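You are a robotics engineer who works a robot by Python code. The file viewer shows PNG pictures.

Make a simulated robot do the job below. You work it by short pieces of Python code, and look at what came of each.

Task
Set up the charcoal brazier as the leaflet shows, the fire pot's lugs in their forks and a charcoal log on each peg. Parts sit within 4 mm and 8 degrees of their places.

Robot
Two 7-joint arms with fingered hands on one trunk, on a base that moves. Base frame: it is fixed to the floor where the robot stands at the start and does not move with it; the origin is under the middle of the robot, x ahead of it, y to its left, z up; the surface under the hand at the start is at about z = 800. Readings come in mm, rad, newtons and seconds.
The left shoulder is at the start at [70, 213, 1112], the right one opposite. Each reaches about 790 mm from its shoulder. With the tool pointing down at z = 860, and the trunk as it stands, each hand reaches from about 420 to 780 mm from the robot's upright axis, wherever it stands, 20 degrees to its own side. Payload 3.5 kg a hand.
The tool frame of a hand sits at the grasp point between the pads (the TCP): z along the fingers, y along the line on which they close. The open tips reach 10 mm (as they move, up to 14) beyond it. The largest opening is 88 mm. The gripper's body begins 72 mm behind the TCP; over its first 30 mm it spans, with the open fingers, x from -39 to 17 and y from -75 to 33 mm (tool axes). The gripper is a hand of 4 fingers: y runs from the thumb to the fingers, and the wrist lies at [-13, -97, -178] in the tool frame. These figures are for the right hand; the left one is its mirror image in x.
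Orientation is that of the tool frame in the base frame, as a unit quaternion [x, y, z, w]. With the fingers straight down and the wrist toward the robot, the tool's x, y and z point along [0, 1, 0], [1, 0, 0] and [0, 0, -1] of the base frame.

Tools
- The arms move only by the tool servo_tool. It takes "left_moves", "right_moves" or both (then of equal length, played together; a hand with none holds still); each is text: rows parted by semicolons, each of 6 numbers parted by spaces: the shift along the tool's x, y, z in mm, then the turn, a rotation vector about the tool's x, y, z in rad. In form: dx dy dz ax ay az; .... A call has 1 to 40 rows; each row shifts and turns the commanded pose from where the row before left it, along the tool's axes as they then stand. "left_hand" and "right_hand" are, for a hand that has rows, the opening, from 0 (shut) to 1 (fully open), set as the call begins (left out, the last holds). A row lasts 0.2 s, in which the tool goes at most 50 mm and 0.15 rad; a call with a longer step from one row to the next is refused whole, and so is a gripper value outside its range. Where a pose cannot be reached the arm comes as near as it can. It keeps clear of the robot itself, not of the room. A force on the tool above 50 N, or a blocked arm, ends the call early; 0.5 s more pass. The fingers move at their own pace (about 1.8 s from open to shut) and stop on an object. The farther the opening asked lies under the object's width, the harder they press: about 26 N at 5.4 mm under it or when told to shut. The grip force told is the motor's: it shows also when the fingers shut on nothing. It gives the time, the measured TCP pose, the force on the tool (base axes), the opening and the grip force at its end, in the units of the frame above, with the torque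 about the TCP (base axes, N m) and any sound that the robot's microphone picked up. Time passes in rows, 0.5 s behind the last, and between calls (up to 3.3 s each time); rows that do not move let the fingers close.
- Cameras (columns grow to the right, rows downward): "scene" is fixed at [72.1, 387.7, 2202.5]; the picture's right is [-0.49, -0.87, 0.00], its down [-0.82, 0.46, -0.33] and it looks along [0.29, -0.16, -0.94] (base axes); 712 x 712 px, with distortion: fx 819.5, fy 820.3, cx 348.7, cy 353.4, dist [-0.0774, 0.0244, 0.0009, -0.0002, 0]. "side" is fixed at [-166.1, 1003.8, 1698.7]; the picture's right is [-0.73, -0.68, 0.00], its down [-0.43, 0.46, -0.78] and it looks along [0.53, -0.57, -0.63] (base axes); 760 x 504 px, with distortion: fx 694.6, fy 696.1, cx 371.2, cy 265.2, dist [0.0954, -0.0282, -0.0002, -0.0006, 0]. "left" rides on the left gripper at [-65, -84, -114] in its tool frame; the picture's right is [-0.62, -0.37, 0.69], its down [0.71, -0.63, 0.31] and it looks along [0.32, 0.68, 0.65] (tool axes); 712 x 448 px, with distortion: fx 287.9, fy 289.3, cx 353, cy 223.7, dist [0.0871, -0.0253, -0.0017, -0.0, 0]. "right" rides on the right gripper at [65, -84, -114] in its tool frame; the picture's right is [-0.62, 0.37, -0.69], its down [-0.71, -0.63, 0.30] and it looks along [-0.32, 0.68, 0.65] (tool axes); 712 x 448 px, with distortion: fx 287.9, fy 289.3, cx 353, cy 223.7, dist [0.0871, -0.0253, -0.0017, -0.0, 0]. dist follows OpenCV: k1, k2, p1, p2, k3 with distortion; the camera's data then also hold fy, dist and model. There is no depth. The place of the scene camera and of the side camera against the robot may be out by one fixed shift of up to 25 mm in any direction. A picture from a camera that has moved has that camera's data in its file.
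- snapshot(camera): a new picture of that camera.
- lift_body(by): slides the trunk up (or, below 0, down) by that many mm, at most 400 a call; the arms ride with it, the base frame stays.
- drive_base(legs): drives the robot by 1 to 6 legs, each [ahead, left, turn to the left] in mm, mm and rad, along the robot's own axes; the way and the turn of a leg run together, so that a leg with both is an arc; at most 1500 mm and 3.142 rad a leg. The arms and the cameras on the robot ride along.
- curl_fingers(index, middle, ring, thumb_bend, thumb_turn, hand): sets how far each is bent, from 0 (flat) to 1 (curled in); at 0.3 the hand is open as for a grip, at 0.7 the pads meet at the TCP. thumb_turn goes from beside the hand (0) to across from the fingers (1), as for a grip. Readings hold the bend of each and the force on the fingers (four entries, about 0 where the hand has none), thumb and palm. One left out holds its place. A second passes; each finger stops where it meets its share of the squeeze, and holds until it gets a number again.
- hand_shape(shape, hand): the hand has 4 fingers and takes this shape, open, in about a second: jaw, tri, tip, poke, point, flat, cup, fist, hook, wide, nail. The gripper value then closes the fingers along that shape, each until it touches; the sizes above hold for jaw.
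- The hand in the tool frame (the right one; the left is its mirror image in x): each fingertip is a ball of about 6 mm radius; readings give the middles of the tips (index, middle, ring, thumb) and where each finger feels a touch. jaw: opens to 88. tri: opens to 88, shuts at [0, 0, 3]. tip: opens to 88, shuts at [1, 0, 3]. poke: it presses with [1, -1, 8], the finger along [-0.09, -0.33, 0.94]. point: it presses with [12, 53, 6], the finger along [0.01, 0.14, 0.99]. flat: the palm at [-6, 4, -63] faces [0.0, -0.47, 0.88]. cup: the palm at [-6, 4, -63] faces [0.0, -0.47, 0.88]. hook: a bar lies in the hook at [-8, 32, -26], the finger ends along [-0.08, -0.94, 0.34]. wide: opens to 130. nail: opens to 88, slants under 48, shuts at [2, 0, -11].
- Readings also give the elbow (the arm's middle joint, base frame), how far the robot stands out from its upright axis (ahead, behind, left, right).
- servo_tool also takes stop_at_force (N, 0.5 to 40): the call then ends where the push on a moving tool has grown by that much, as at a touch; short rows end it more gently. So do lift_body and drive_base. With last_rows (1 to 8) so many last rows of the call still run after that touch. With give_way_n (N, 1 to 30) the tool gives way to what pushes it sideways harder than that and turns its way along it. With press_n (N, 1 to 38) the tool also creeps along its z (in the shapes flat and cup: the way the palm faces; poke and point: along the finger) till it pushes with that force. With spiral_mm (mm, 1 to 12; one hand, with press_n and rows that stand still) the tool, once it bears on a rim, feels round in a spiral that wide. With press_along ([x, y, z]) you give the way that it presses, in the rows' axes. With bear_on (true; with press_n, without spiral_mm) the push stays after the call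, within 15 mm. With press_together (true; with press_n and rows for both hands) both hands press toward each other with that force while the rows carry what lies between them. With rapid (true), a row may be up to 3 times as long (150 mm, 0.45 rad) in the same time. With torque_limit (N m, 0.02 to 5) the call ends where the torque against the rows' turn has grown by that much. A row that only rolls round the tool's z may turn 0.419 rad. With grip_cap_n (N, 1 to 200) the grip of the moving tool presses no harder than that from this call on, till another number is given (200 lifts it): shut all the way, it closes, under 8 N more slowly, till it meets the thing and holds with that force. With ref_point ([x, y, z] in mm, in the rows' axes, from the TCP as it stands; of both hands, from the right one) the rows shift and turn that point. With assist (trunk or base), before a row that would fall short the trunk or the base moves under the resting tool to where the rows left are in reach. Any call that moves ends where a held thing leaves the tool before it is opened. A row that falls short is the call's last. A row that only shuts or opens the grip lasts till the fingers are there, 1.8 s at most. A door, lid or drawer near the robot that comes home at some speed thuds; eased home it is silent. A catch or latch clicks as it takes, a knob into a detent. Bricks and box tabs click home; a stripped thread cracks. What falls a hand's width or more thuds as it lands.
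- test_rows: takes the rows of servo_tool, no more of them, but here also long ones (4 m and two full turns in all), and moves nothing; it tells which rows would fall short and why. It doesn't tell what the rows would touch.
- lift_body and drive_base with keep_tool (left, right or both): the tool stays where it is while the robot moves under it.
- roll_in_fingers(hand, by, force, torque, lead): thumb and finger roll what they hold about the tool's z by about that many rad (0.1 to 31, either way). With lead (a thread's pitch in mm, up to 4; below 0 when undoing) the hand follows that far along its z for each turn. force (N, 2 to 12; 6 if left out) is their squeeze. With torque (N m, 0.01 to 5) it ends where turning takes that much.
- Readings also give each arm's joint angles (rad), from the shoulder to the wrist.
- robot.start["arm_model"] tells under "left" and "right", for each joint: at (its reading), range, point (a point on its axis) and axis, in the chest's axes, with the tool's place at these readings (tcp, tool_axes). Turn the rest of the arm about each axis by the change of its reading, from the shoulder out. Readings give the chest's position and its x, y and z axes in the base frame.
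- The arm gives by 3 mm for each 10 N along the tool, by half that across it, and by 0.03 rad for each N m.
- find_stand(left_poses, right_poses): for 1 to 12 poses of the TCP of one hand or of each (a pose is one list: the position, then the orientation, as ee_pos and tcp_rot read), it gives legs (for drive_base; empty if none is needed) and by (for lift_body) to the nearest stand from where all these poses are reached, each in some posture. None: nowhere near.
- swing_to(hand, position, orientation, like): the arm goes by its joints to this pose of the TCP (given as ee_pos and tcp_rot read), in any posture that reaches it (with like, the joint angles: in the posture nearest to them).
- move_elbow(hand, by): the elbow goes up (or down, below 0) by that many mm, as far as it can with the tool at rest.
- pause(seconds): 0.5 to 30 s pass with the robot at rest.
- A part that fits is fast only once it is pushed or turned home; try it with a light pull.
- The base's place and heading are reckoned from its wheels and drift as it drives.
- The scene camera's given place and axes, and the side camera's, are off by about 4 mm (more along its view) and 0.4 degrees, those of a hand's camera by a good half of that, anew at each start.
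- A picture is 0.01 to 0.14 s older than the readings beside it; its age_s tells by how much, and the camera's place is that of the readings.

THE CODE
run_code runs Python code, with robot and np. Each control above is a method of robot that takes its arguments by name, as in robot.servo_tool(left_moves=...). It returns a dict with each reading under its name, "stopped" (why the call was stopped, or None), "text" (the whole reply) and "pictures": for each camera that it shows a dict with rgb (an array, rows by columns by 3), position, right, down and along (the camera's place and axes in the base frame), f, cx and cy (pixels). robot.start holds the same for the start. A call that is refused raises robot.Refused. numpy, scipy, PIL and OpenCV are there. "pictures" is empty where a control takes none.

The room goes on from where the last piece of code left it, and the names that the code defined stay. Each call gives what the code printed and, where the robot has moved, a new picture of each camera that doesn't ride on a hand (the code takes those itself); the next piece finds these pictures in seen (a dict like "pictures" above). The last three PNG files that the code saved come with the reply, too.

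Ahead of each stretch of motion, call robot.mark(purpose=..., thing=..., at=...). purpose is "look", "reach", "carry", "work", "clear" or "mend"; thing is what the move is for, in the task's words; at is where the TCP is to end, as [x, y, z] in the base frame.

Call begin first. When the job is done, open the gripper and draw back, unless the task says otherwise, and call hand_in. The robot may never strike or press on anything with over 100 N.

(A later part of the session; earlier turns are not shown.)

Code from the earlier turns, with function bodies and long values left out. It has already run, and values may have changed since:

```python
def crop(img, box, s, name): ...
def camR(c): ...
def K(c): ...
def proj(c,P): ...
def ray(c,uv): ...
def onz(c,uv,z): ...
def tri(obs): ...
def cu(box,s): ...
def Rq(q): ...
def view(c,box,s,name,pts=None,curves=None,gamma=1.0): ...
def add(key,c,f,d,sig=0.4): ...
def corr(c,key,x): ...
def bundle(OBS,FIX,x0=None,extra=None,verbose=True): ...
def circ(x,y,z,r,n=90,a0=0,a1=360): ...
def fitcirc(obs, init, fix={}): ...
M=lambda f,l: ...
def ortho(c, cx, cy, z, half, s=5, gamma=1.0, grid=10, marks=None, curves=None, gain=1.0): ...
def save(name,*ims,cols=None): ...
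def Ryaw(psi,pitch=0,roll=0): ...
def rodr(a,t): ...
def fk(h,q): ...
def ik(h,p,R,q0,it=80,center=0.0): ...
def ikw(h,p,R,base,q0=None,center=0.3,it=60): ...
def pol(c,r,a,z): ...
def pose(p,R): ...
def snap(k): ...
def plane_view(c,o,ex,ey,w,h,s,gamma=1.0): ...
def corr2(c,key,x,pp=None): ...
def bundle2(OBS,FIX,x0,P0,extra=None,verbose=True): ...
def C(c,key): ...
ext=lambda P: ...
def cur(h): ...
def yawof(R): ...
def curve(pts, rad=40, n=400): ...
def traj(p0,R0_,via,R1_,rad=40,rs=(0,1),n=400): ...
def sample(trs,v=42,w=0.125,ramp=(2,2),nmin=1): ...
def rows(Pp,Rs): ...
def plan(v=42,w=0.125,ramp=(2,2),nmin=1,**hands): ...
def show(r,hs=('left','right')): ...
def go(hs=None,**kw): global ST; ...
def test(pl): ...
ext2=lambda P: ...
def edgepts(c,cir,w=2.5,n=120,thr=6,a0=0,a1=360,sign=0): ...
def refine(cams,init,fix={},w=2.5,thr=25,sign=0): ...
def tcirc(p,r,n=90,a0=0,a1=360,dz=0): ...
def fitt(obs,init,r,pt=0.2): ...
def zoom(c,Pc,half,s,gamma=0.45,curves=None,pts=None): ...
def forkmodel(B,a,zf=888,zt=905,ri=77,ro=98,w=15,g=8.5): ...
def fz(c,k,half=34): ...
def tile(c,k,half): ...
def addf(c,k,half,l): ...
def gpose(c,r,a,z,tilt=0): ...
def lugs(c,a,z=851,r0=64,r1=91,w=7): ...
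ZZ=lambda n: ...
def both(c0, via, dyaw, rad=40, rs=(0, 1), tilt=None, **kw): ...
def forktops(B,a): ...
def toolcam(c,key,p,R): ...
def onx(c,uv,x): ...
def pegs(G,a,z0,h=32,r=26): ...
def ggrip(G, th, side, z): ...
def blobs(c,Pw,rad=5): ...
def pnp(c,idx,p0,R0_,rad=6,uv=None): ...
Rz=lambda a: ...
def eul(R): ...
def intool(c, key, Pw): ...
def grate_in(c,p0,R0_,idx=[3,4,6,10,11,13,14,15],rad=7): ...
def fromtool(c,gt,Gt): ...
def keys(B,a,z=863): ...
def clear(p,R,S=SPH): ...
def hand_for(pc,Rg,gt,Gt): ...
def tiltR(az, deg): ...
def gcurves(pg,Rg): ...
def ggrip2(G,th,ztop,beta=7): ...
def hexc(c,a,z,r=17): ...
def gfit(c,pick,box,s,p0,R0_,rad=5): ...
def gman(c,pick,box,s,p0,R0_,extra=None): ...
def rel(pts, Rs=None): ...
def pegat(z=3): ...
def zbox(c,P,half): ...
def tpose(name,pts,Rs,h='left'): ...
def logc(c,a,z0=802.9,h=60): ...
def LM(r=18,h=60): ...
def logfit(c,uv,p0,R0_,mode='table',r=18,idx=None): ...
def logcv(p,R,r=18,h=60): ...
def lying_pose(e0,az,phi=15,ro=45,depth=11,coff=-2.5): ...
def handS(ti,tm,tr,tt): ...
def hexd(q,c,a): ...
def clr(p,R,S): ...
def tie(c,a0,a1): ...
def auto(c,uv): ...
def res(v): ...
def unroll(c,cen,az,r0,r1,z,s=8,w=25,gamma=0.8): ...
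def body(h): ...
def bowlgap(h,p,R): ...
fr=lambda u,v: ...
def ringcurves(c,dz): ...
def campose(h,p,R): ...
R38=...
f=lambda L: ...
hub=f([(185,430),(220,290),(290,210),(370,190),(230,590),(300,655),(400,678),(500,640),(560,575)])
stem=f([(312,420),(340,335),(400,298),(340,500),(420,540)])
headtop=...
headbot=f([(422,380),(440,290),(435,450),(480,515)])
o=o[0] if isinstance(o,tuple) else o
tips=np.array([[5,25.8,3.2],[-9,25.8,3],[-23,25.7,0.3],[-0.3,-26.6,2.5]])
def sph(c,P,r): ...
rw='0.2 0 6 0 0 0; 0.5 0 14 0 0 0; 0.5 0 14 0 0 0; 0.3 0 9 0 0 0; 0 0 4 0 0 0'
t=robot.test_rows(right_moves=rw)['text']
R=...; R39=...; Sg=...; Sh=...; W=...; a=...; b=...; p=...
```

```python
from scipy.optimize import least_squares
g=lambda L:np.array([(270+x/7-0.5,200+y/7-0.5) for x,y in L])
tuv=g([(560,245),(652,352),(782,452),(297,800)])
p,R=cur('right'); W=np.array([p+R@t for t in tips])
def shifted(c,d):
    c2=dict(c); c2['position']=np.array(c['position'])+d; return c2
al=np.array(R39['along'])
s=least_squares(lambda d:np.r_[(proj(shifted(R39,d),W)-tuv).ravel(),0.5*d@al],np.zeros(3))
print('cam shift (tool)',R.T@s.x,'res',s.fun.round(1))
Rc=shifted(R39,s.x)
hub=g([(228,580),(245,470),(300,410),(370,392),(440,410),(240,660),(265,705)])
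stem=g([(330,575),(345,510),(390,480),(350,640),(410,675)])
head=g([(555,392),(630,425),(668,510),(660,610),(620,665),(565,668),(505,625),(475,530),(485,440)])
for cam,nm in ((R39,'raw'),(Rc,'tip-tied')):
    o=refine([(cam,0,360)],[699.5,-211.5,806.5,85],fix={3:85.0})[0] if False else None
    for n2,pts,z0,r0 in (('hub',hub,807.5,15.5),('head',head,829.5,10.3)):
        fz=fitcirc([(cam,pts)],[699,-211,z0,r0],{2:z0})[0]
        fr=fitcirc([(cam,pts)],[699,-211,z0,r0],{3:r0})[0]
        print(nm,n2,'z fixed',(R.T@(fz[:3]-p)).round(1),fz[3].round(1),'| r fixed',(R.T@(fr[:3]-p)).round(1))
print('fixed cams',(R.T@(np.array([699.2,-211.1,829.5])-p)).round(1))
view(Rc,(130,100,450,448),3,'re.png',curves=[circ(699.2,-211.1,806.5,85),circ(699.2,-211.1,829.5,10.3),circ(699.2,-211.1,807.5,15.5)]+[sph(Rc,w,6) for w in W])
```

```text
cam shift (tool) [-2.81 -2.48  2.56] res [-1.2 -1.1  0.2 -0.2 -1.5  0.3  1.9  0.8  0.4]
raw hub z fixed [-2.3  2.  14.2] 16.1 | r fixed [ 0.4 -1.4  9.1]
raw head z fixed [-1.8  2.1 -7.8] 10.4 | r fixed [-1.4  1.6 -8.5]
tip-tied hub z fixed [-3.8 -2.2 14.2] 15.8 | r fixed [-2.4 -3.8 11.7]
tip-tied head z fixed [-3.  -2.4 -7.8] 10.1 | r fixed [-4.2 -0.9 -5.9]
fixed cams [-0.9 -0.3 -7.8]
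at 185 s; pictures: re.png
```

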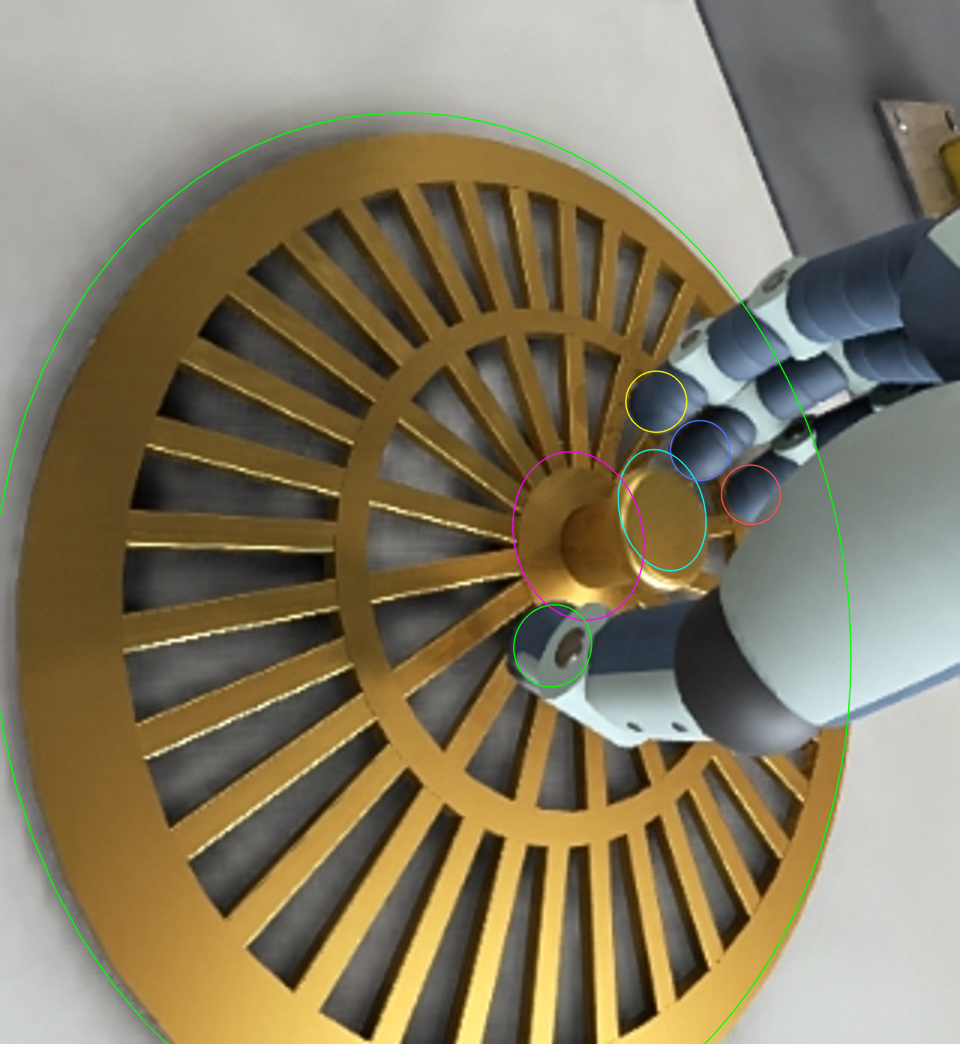

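```python
robot.mark(purpose='reach',thing='brass grill',at=[698.8,-210.6,820])
r=go(right_moves='-0.3 -0.5 1.5 0 0 0; '+ZZ(6),right_hand=0.0,grip_cap_n=10,hs=('right',))
R40=snap('right')
view(R40,(270,200,410,350),7,'re.png',gamma=0.8)
```

```text
t 186.7 stopped: None
  right [ 699.3 -210.8  819.6] yaw 25.2 z-axis [ 0.  0. -1.] F [0.4, 1.7, 0.1] M [-0.01, -0.03, 0.03] w 9.8 gf 7.4 ff [2.7, 3.0, 0.1, 0.1, 5.0, 0.1]
    tips [[5.1, 7.3, 3.5], [-9.5, 10.9, 2.7], [-23.2, 4.3, -0.3], [1.0, -12.9, 1.9]] q [1.834, 0.649, 0.471, 1.023, 0.063, -0.443, -1.107]
  > left_mean force: [0.13, -0.06, -0.03]
  > right_mean force: [0.26, 0.37, -0.05]
  > right_touch: [[2.0, 4.6, 3.7], [-6.9, 6.4, 2.5], -, [-0.9, -7.7, 0.5]]
  > right joints allow a turn about the tool's z of: [1.571, -0.524]
at 187 s; pictures: scene, side, re.png
```

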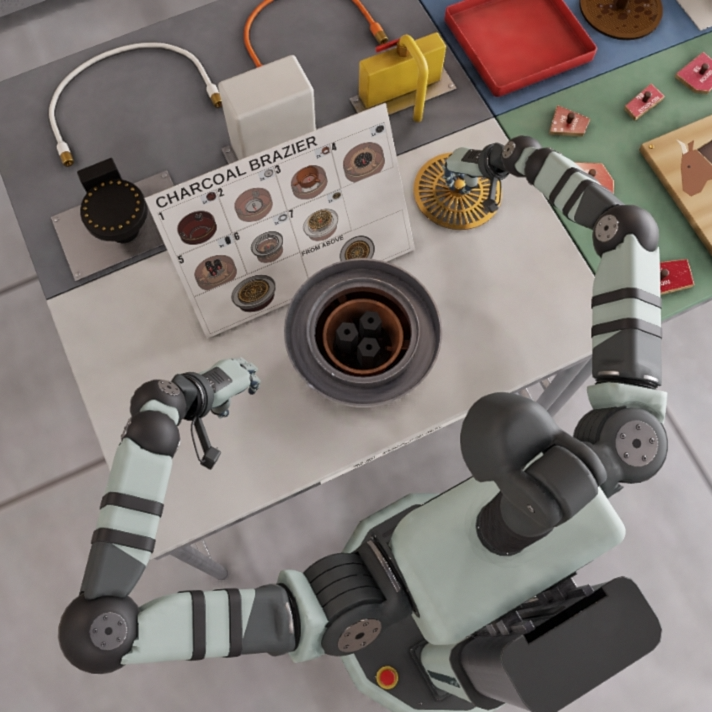

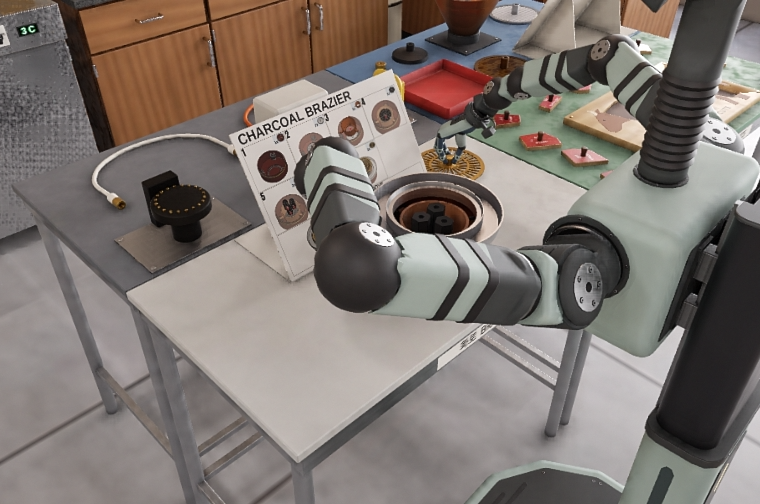

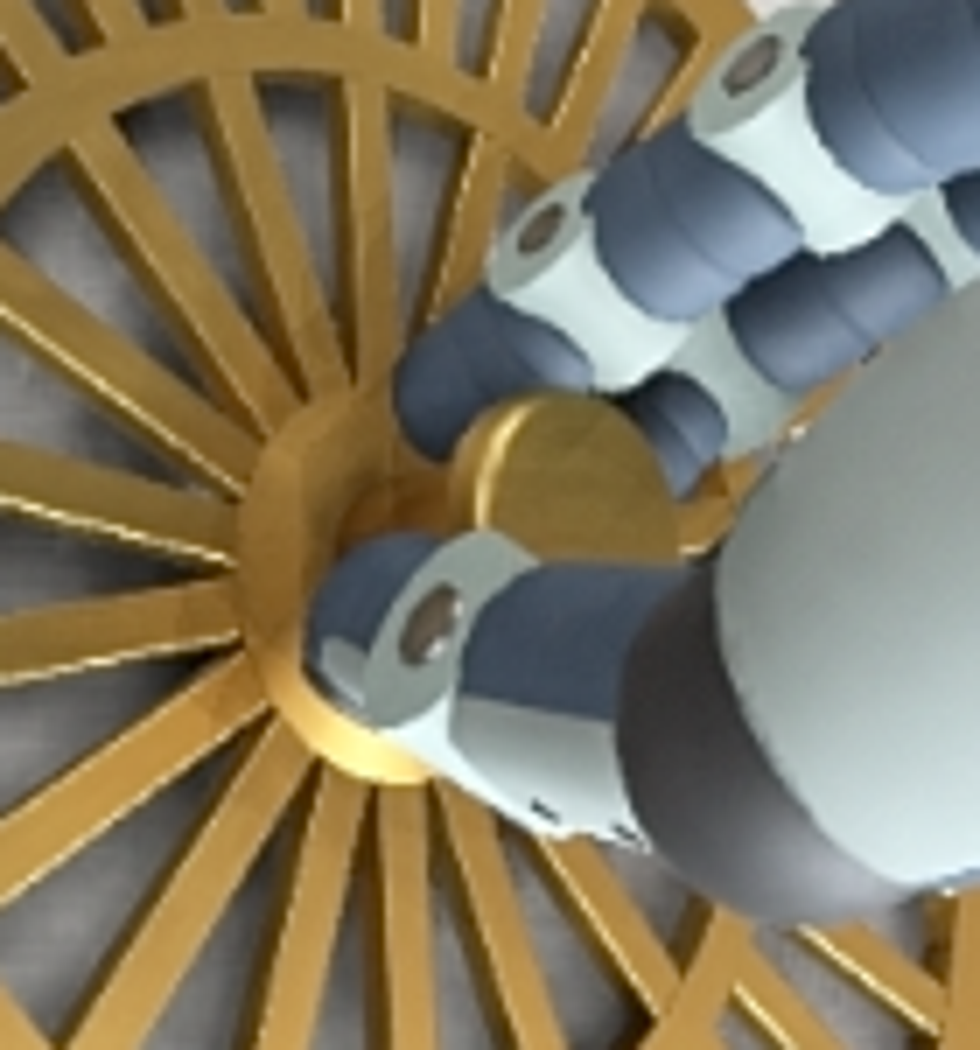

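```python
robot.mark(purpose='reach',thing='brass grill',at=[699.8,-213.4,819.6])
r=go(right_moves='0 0 0 0 0 0; -1.3 -0.3 0 0 0 0; -1.3 -0.3 0 0 0 0',right_hand=0.26,hs=('right',))
r=go(right_moves=ZZ(6),right_hand=0.0,grip_cap_n=10,hs=('right',))
def c3(P):
    P=np.array(P)[:,:2]; A=2*(P[1:]-P[0]); b=(P[1:]**2).sum(1)-(P[0]**2).sum(); c=np.linalg.solve(A,b); return c.round(1),np.linalg.norm(P[0]-c).round(1)
ft=r['right_fingertips']; print(c3([ft[0],ft[1],ft[3]]))
try:
    tt=r['right_touch']; print(c3([tt[0],tt[1],tt[3]]))
except Exception as e: print(e, r['right_touch'])
R41=snap('right')
view(R41,(270,200,410,350),7,'re.png',gamma=0.8)
```

```text
t 188.4 stopped: None
  right [ 700.  -213.2  822.8] yaw 25.2 z-axis [ 0.  0. -1.] F [-0.3, 0.3, -0.2] M [-0.01, -0.06, -0.02] w 23.8 gf 0.0 ff [0.0, 0.0, 0.0, 0.0, 0.0, 0.0]
    tips [[4.8, 17.2, 2.8], [-9.2, 17.8, 2.3], [-23.2, 18.3, 0.2], [-0.3, -18.0, 2.3]] q [1.831, 0.649, 0.471, 1.009, 0.061, -0.454, -1.108]
  > right joints allow a turn about the tool's z of: [1.571, -0.349]
t 190.4 stopped: None
  right [ 699.8 -212.8  822.4] yaw 25.2 z-axis [ 0.  0. -1.] F [-0.5, 1.6, -1.1] M [0.04, -0.01, 0.03] w 9.9 gf 8.0 ff [5.8, 1.6, 0.0, 0.0, 6.8, 0.1]
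    tips [[5.1, 10.3, 3.2], [-9.9, 8.8, 2.6], [-22.3, 4.2, -0.3], [0.0, -11.7, 2.0]] q [1.829, 0.649, 0.471, 1.011, 0.059, -0.454, -1.108]
  > left_mean force: [-0.08, 0.18, -0.05]
  > right_mean force: [0.23, 0.48, 0.1]
  > right_touch: [[2.9, 6.6, 3.0], [-6.5, 5.8, 2.8], -, [0.1, -8.9, 1.1]]
  > right joints allow a turn about the tool's z of: [1.571, -0.349]
(array([-1.5,  0.2]), np.float64(12.0))
(array([-1.2, -0.7]), np.float64(8.3))
at 190 s; pictures: scene, side, re.png
```

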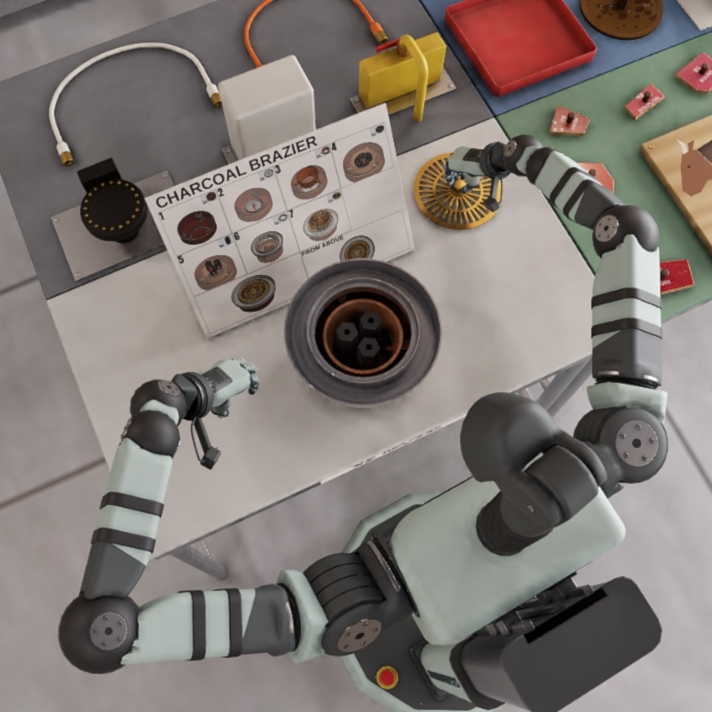

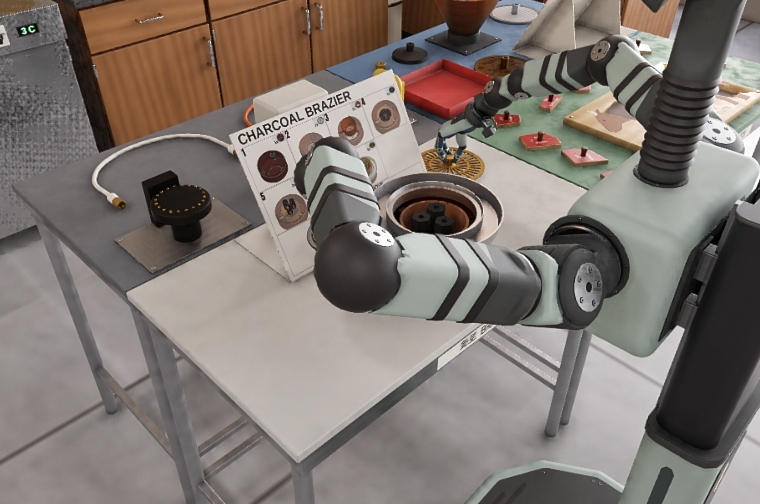

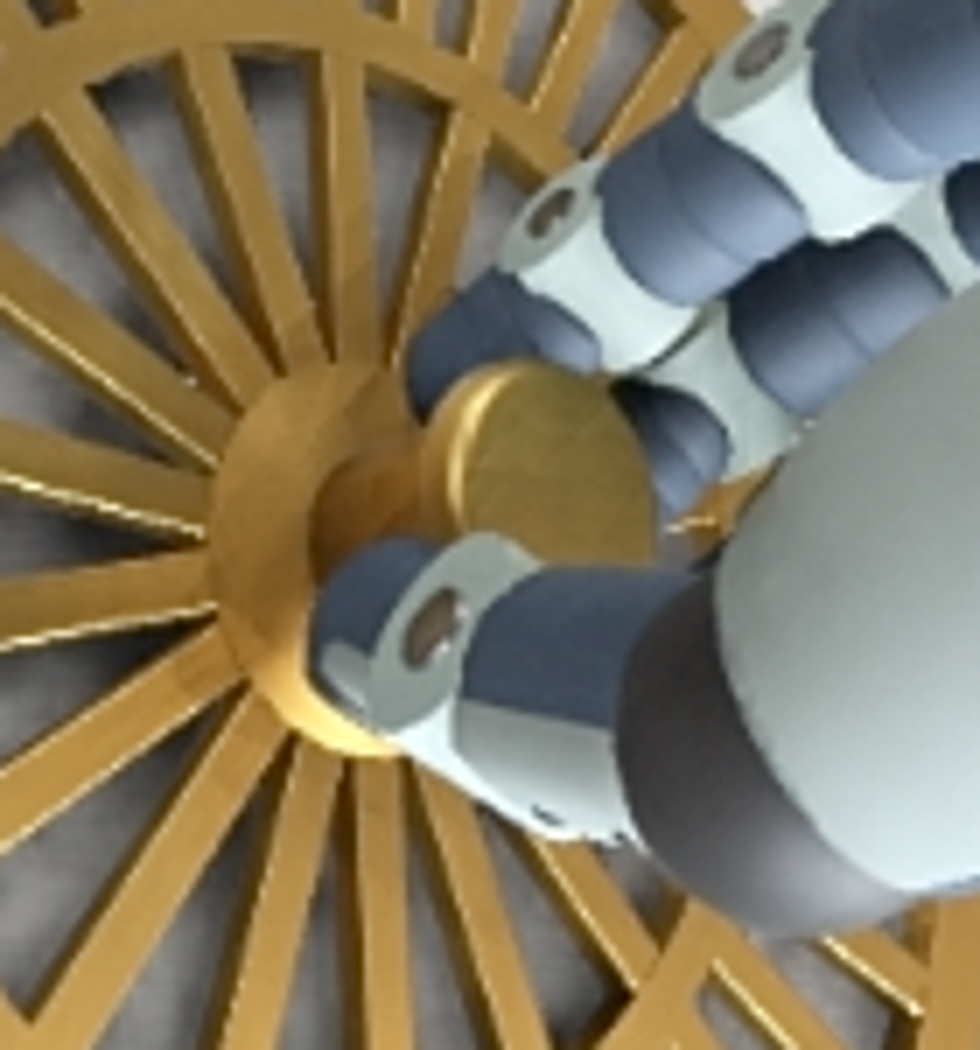

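```python
robot.mark(purpose='carry',thing='brass grill',at=[699.8,-212.8,837])
r=go(right_moves='0 0 -2 0 0 0; 0 0 -4 0 0 0; 0 0 -5 0 0 0; 0 0 -4 0 0 0; '+ZZ(3),hs=('right',))
ft=r['right_fingertips']; print(c3([ft[0],ft[1],ft[3]]))
try:
    tt=r['right_touch']; print(c3([tt[0],tt[1],tt[3]]))
except Exception as e: print(e, r['right_touch'])
R42=snap('right')
from PIL import Image
view(R41,(120,100,440,448),2.6,'/tmp/a.png',gamma=0.8); view(R42,(120,100,440,448),2.6,'/tmp/b.png',gamma=0.8)
save('re.png',np.array(Image.open('/tmp/a.png')),np.array(Image.open('/tmp/b.png')))
```

```text
t 191.9 stopped: None
  right [ 698.7 -214.   834.9] yaw 25.1 z-axis [ 0.  0. -1.] F [-0.5, 0.6, -4.3] M [0.0, -0.01, -0.03] w 7.7 gf 10.0 ff [5.6, 2.6, 0.1, 0.1, 8.1, 0.0]
    tips [[5.0, 9.3, 4.2], [-8.6, 9.8, 3.0], [-22.3, 4.2, -0.3], [-1.4, -11.6, 2.4]] q [1.88, 0.656, 0.456, 1.04, 0.079, -0.461, -1.105]
  > left_mean force: [0.21, 0.03, 0.06]
  > right_mean force: [0.12, 0.06, -3.87]
  > right_touch: [[4.2, 5.9, 2.8], [-6.8, 5.7, 3.1], -, [-0.6, -8.2, 2.2]]
  > right joints allow a turn about the tool's z of: [1.571, -0.524]
(array([-2.1,  0.1]), np.float64(11.7))
(array([-1.2, -0.1]), np.float64(8.1))
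at 192 s; pictures: scene, side, a.png, b.png, re.png
```

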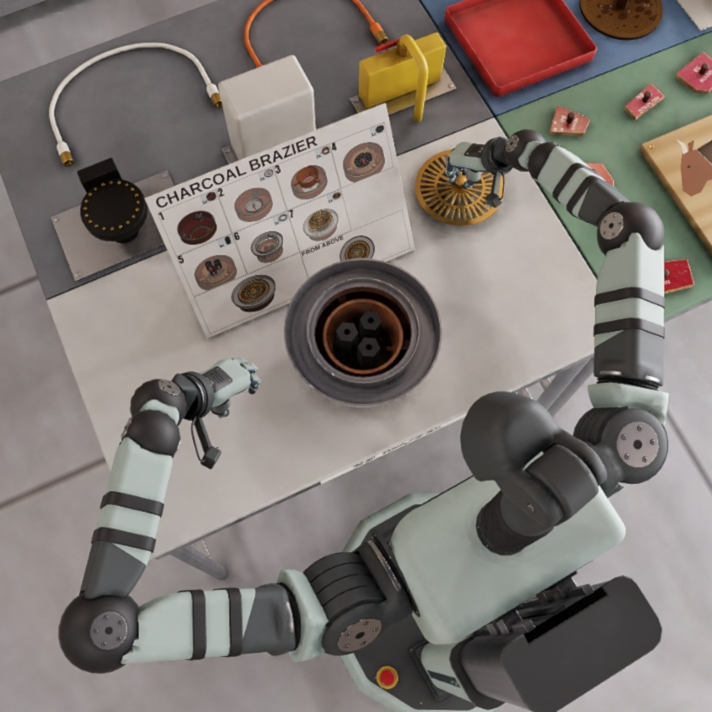

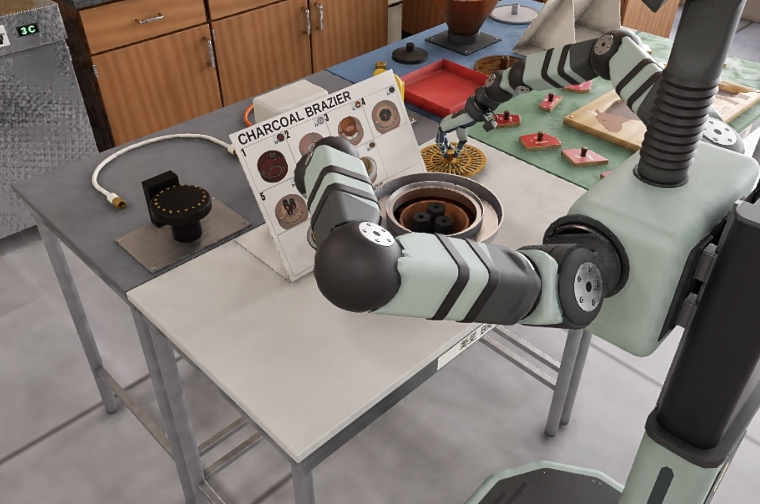

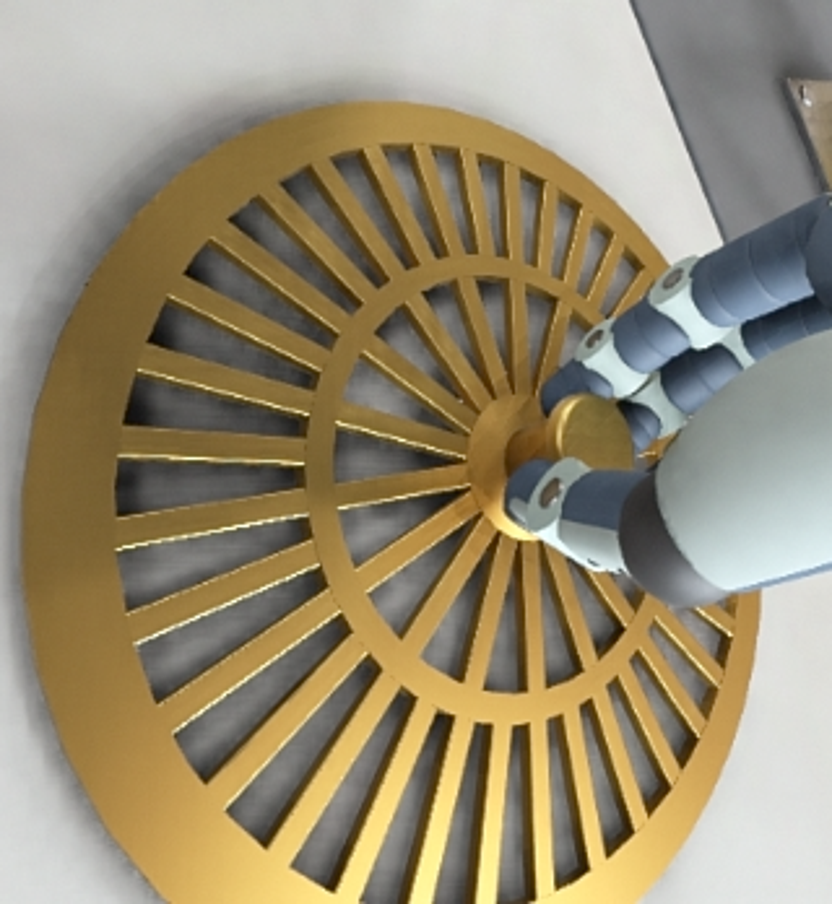

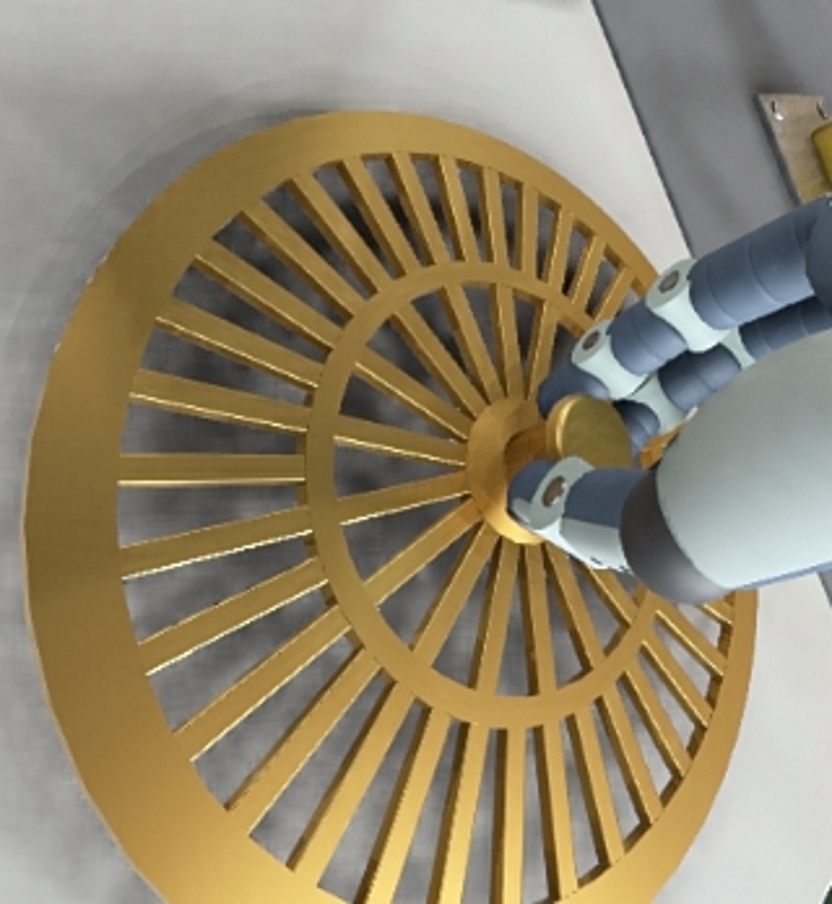

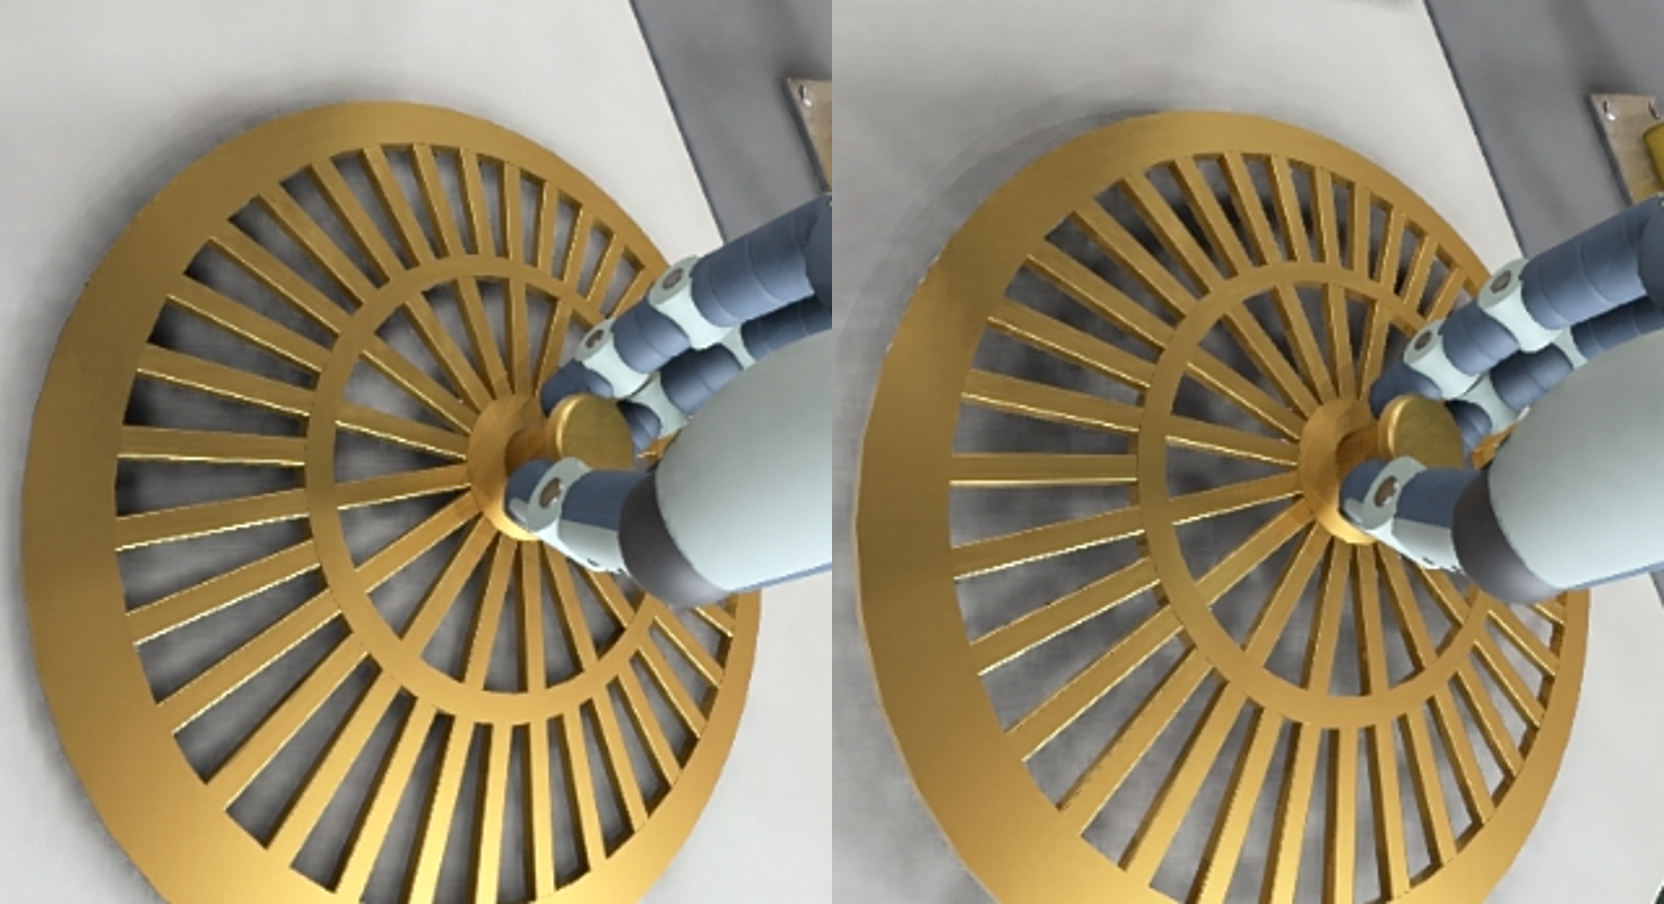

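```python
Sg=C(snap('scene'),'scene');Sh=C(snap('side'),'side'); L39=snap('left')
print('pot rim scene',refine([(Sg,0,360)],[489.3,116.5,917,66],fix={2:917},thr=8))
print('ring outer scene',refine([(Sg,-100,150)],[489,116.6,941.8,128.5],fix={2:941.8},thr=8))
print('ring hole scene',refine([(Sg,0,360)],[489,116.6,936.5,78.5],fix={2:936.5},thr=8))
print('ring hole scene+side',refine([(Sg,0,360),(Sh,-140,20)],[489,116.6,936.5,78.5],thr=8))
from scipy.spatial.transform import Rotation as Rot
def goldedge(c,cen,z,r,a0=0,a1=360,n=90,w=8,tx=0,ty=0):
    # outermost gold->non-gold step along radial lines
    im=c['rgb'].astype(float); G=(im[...,0]-im[...,2])/(im.sum(2)+30)
    from scipy.ndimage import map_coordinates as mc
    out=[]
    for a in np.radians(np.linspace(a0,a1,n,endpoint=False)):
        rr=np.linspace(r-w,r+w,65)
        P=np.c_[cen[0]+rr*np.cos(a),cen[1]+rr*np.sin(a),z+tx*rr*np.cos(a)+ty*rr*np.sin(a)]
        uv=proj(c,P)
        if (uv<2).any() or (uv[:,0]>im.shape[1]-3).any() or (uv[:,1]>im.shape[0]-3).any(): continue
        v=mc(G,[uv[:,1],uv[:,0]],order=1)
        hi=v[:20].max(); lo=np.median(v[-10:])
        if hi-lo<0.12 or hi<0.2: continue
        th=(hi+lo)/2; k=np.where(v>th)[0].max()
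        if k>=60: continue
        f_=(v[k]-th)/(v[k]-v[k+1]); out.append(uv[k]*(1-f_)+uv[k+1]*f_)
    return np.array(out)
def fitplate(obs,init,r=85,fixr=True):
    def res(q):
        n=np.array([-q[3],-q[4],1.]); n/=np.linalg.norm(n); o=[]
        for c,uv in obs:
            P1=np.array([onz(c,u,init[2]) for u in uv]); C0=np.array(c['position']); D=P1-C0
            t=((q[:3]-C0)@n)/(D@n); X=C0+D*t[:,None]
            o.append(np.linalg.norm(X-q[:3],axis=1)-(r if fixr else q[5]))
        return np.concatenate(o)
    s=least_squares(res,np.array(list(init)+([] if fixr else [r]),float),loss='soft_l1',f_scale=0.3)
    return s.x,np.median(np.abs(s.fun)),[len(u) for _,u in obs]
for nm,c,z in (('R41',R41,806.5),('R42',R42,821)):
    e=goldedge(c,[701,-211],z,85,w=9)
    q,er,n=fitplate([(c,e)],[700,-212,z,0,0])
    print(nm,q[:3].round(1),'tilt deg',np.degrees(q[3:5]).round(1),er.round(2),n)
```

```text
pot rim scene (array([488.84, 117.32, 917.  ,  66.23]), np.float64(0.11), [120])
ring outer scene (array([491.15, 117.94, 941.8 , 125.89]), np.float64(0.55), [120])
ring hole scene (array([489.67, 117.27, 936.5 ,  79.08]), np.float64(0.28), [118])
ring hole scene+side (array([489.67, 117.32, 936.62,  79.1 ]), np.float64(0.21), [119, 120])
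Traceback (most recent call last):
  File "code153", line 36, in <module>
    q,er,n=fitplate([(c,e)],[700,-212,z,0,0])
           ~~~~~~~~^^^^^^^^^^^^^^^^^^^^^^^^^^
  File "code153", line 32, in fitplate
    s=least_squares(res,np.array(list(init)+([] if fixr else [r]),float),loss='soft_l1',f_scale=0.3)
ValueError: `f0` passed has more than 1 dimension.
at 192 s; pictures: none, as the robot has not moved
```

```python
def fitplate(obs,init,r=85,fixr=True):
    pre=[]
    for c,uv in obs:
        P1=np.array([np.ravel(onz(c,u,init[2])) for u in uv]); C0=np.array(c['position']); pre.append((C0,P1-C0))
    def res(q):
        n=np.array([-q[3],-q[4],1.]); n/=np.linalg.norm(n); o=[]
        for C0,D in pre:
            t=((q[:3]-C0)@n)/(D@n); X=C0+D*t[:,None]
            o.append(np.linalg.norm(X-q[:3],axis=1)-(r if fixr else q[5]))
        return np.concatenate(o)
    s=least_squares(res,np.array(list(init)+([] if fixr else [r]),float),loss='soft_l1',f_scale=0.3)
    return s.x,np.median(np.abs(s.fun)),[len(u) for _,u in obs]
for nm,c,z in (('R39',R39,806.5),('R41',R41,806.5),('R42',R42,821)):
    e=goldedge(c,[701,-211],z,85,w=9)
    q,er,n=fitplate([(c,e)],[700,-212,z,0,0])
    print(nm,q[:3].round(1),'tilt deg',np.degrees(q[3:5]).round(1),er.round(2),n)
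e1=goldedge(Sg,[699,-212],820,85,w=9); e2=goldedge(Sh,[699,-212],820,85,w=12)
q,er,n=fitplate([(Sg,e1),(Sh,e2)],[700,-212,820,0,0],fixr=False)
print('fixed',q[:3].round(1),q[5].round(1),'tilt deg',np.degrees(q[3:5]).round(1),er.round(2),n)
view(R42,(120,100,440,448),2.6,'re.png',gamma=0.8,pts=None)
a=zoom(Sg,[698,-212,820],50,9,gamma=1.0,curves=[circ(q[0],q[1],q[2],85)])
b=zoom(Sh,[698,-212,820],50,9,gamma=1.0,curves=[circ(q[0],q[1],q[2],85)])
save('se.png',a,b)
```

```text
R39 [ 701.8 -211.   807.1] tilt deg [-0.1  0.3] 0.06 [50]
R41 [ 700.9 -210.6  807.3] tilt deg [-0.2  0.3] 0.07 [52]
R42 [ 701.4 -212.8  821.4] tilt deg [-2.4 -1.1] 0.04 [53]
fixed [ 697.5 -213.7  819.4] 85.0 tilt deg [-1.5 -1.2] 0.39 [63, 45]
at 192 s; pictures: re.png, z.png, se.png
```

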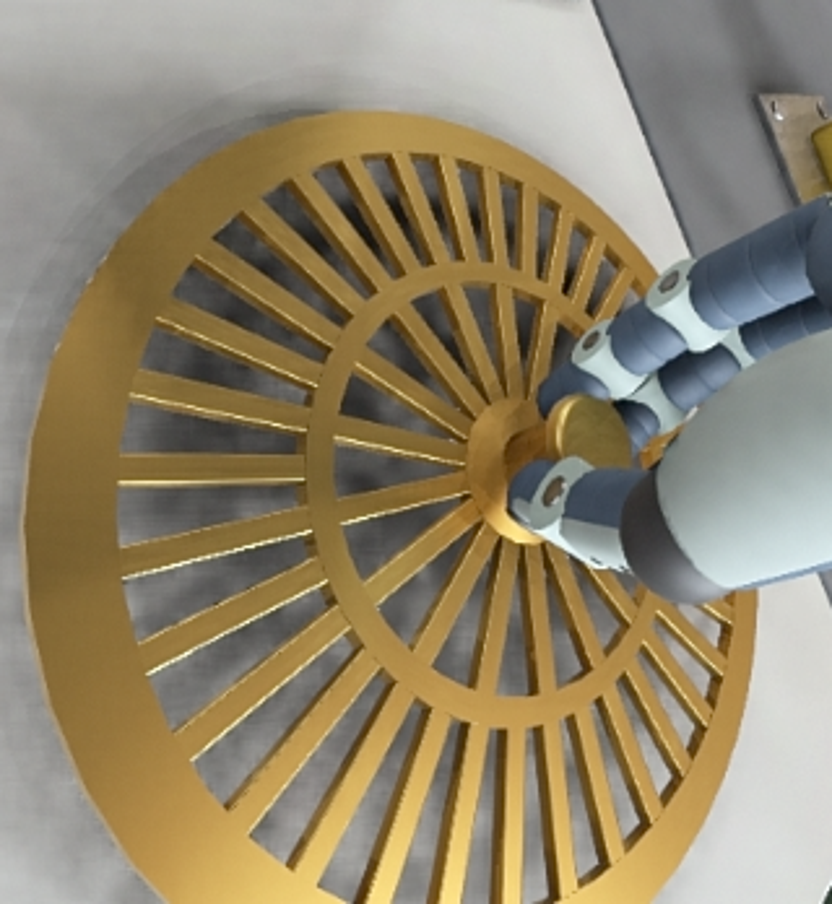

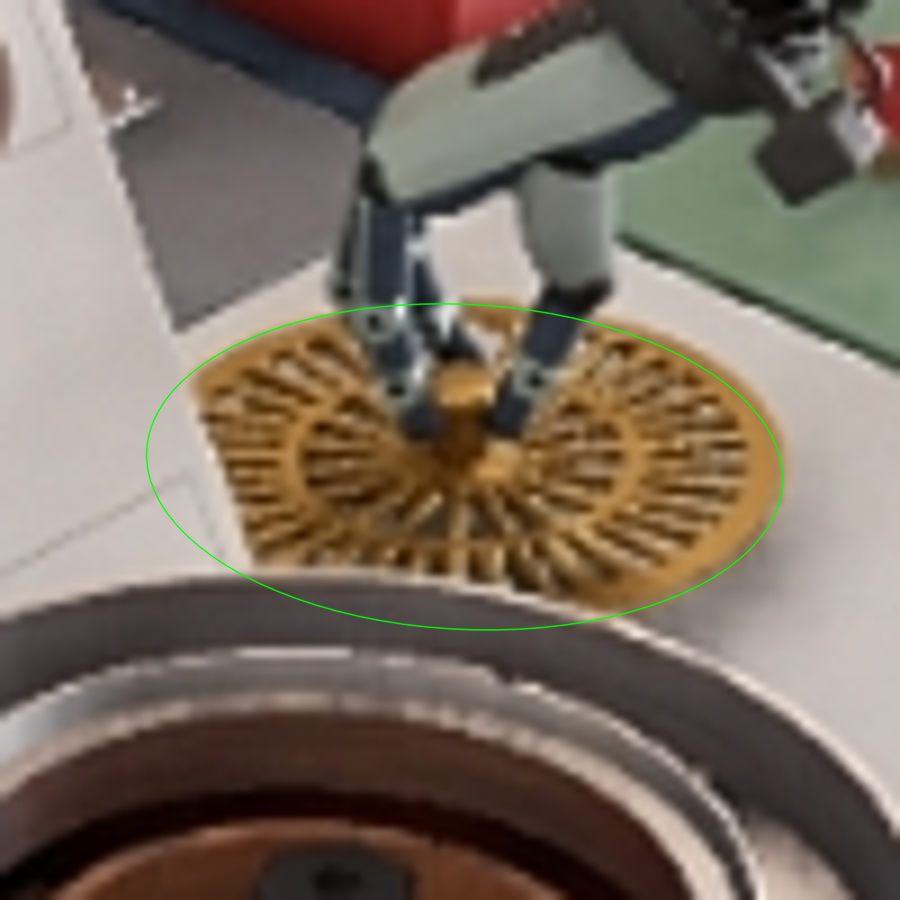

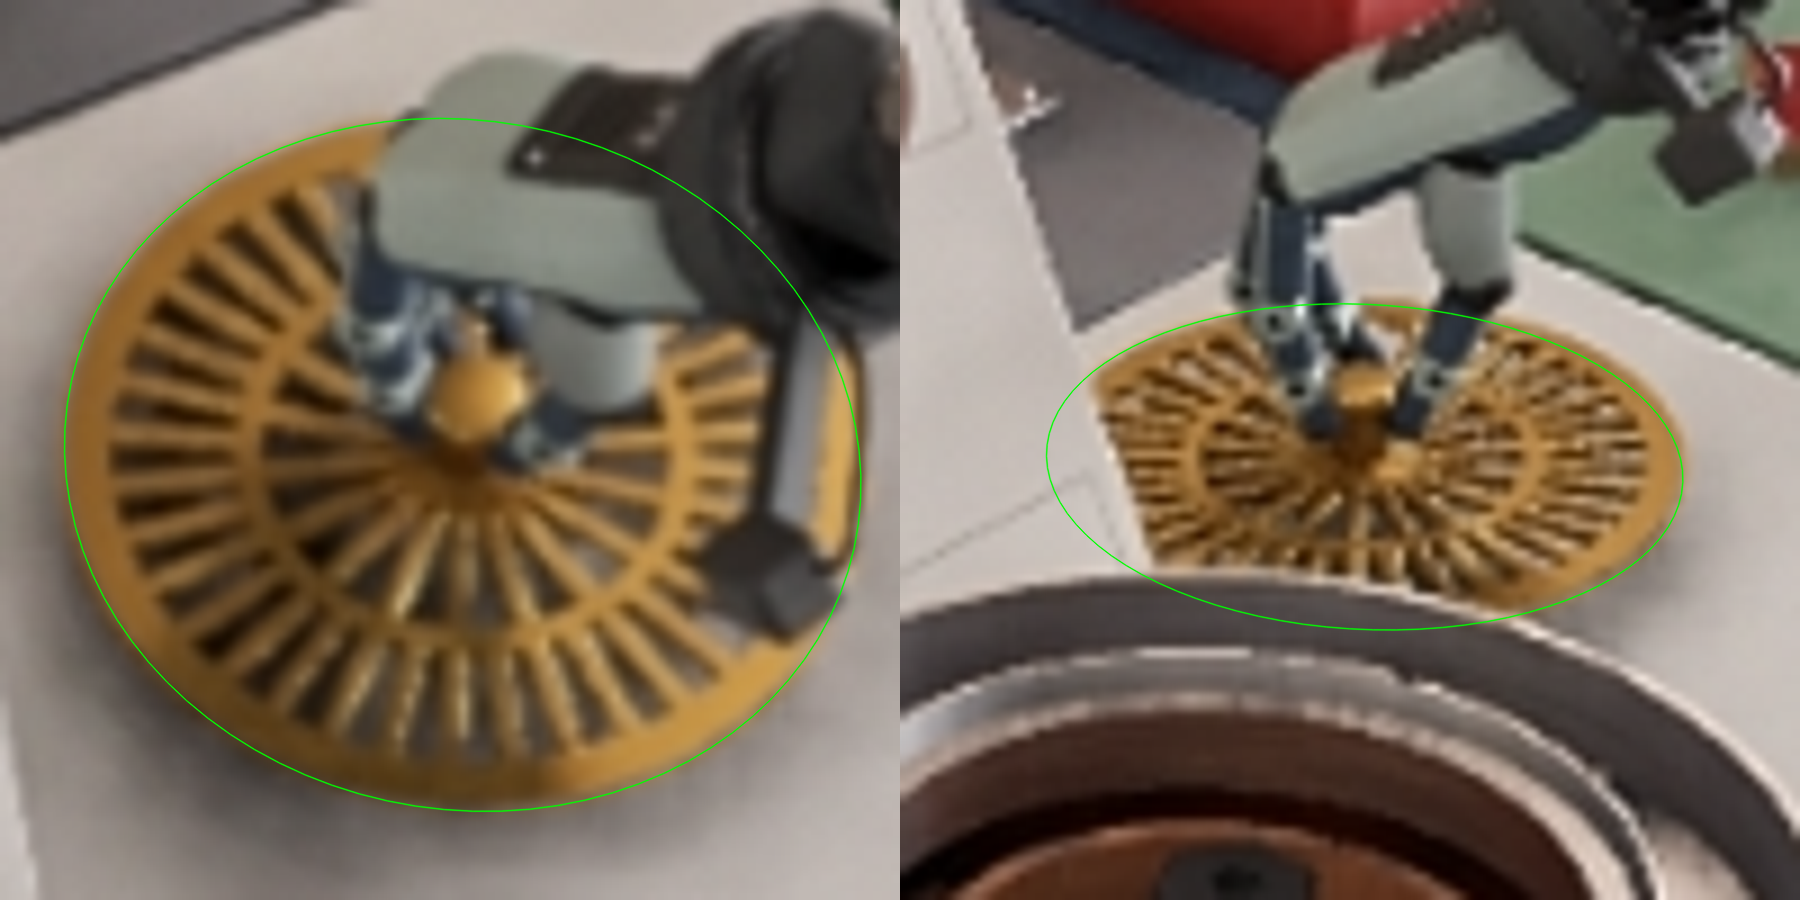

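```python
R1=Ryaw(35)@Rot.from_rotvec([-0.044,0,0]).as_matrix()
p,R=cur('right')
via=[[688,-215,880],[572,-150,992],[495,95,992],[489,116.6,976]]
pl=plan(v=26,w=0.05,ramp=(3,4),right=dict(via=via,R1_=R1,rad=70,rs=(0.1,0.9)))
# clearance check along the rows
Pq=p.copy();Rq=R.copy();out=[]
for row in pl['right_moves'].split(';'):
    v=np.array(row.split(),float); Pq=Pq+Rq@v[:3]; Rq=Rq@Rot.from_rotvec(v[3:]).as_matrix()
    zb=Pq[2]-23; dr=np.hypot(Pq[0]-489.5,Pq[1]-117)-213.5
    ringgap=max(dr,zb-943.5)
    ys=np.linspace(-75,343,60); xs=631+(ys+75)*26/418+0.56*(zb-803)
    lg=np.hypot(xs-Pq[0],ys-Pq[1]).min()-85
    out.append((ringgap,lg)); print(Pq.round(0),round(np.linalg.norm(v[:3]),1),round(ringgap),round(lg))
out=np.array(out)
t=robot.test_rows(**pl)['text']; print(t)
```

```text
[ 697. -214.  841.] 6.2 177 66
[ 693. -213.  853.] 12.5 175 61
[ 685. -211.  869.] 18.7 168 54
[ 672. -205.  890.] 24.9 157 45
[ 657. -198.  908.] 24.9 143 39
[ 641. -189.  925.] 25.0 128 37
[ 624. -179.  941.] 25.0 112 41
[ 608. -169.  957.] 24.9 96 50
[ 592. -156.  971.] 24.9 78 60
[ 577. -139.  981.] 24.9 57 69
[ 565. -118.  988.] 24.9 33 78
[555. -95. 992.] 24.9 25 85
[547. -72. 992.] 25.0 26 92
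[540. -48. 992.] 25.0 26 100
[532. -24. 992.] 25.0 26 109
[525.  -0. 992.] 25.0 26 118
[517.  24. 992.] 25.0 26 127
[510.  47. 992.] 25.0 25 136
[503.  71. 990.] 25.0 23 144
[497.  90. 987.] 20.0 20 149
[493. 104. 983.] 15.0 16 152
[490. 113. 979.] 10.0 12 153
[489. 117. 976.] 5.0 10 152
every row is in reach
right fingertips at the last pose, as now bent (base frame): [[493.0, 127.0, 972.0], [502.0, 116.0, 973.0], [505.0, 101.0, 976.0], [480.0, 109.0, 973.0]]
at 192 s; pictures: scene, side
```

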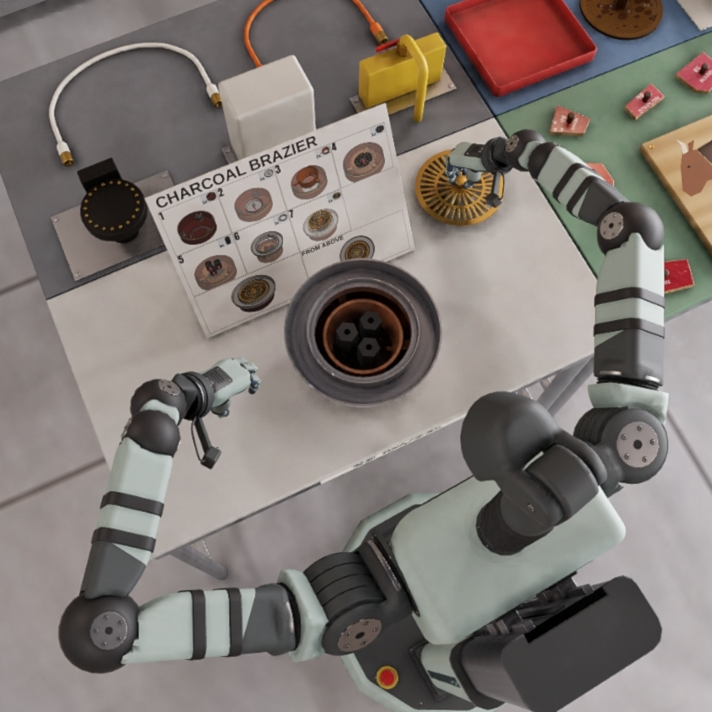

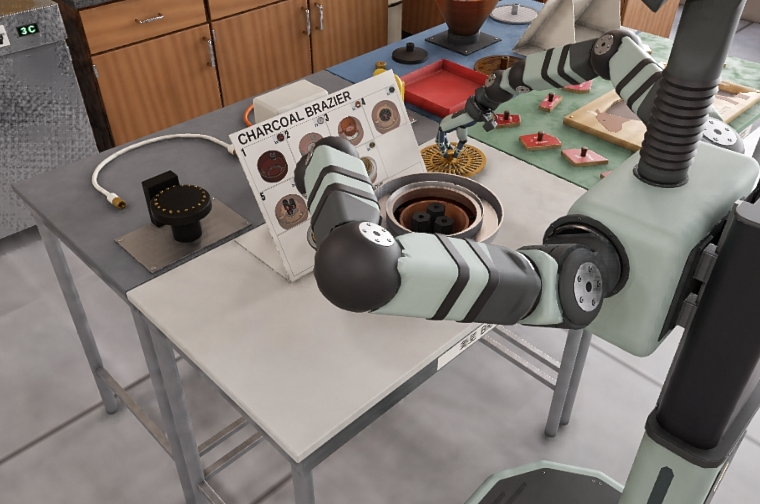

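```python
if 'every row is in reach' in t and out[:,1].min()>30 and out[:,0].min()>8:
    robot.mark(purpose='carry',thing='brass grill',at=[489,116.6,976])
    r=go(**pl,hs=('right',))
    R43=snap('right');L43=snap('left');Sg=C(snap('scene'),'scene');Sh=C(snap('side'),'side')
    view(R43,(60,0,520,448),2.3,'re.png',gamma=0.8)
    view(L43,(260,0,500,240),4,'le.png',gamma=0.8)
```

```text
t 197.6 stopped: None
Traceback (most recent call last):
  File "code156", line 3, in <module>
    r=go(**pl,hs=('right',))
  File "code14", line 60, in go
    show(ST,hs or [h for h in('left','right') if h+'_moves' in kw]); return ST
    ~~~~^^^^^^^^^^^^^^^^^^^^^^^^^^^^^^^^^^^^^^^^^^^^^^^^^^^^^^^^^^^
  File "code14", line 51, in show
    R=Rq(r[h+'_tcp_rot'])
TypeError: 'numpy.ndarray' object is not callable
at 198 s; pictures: scene, side
```

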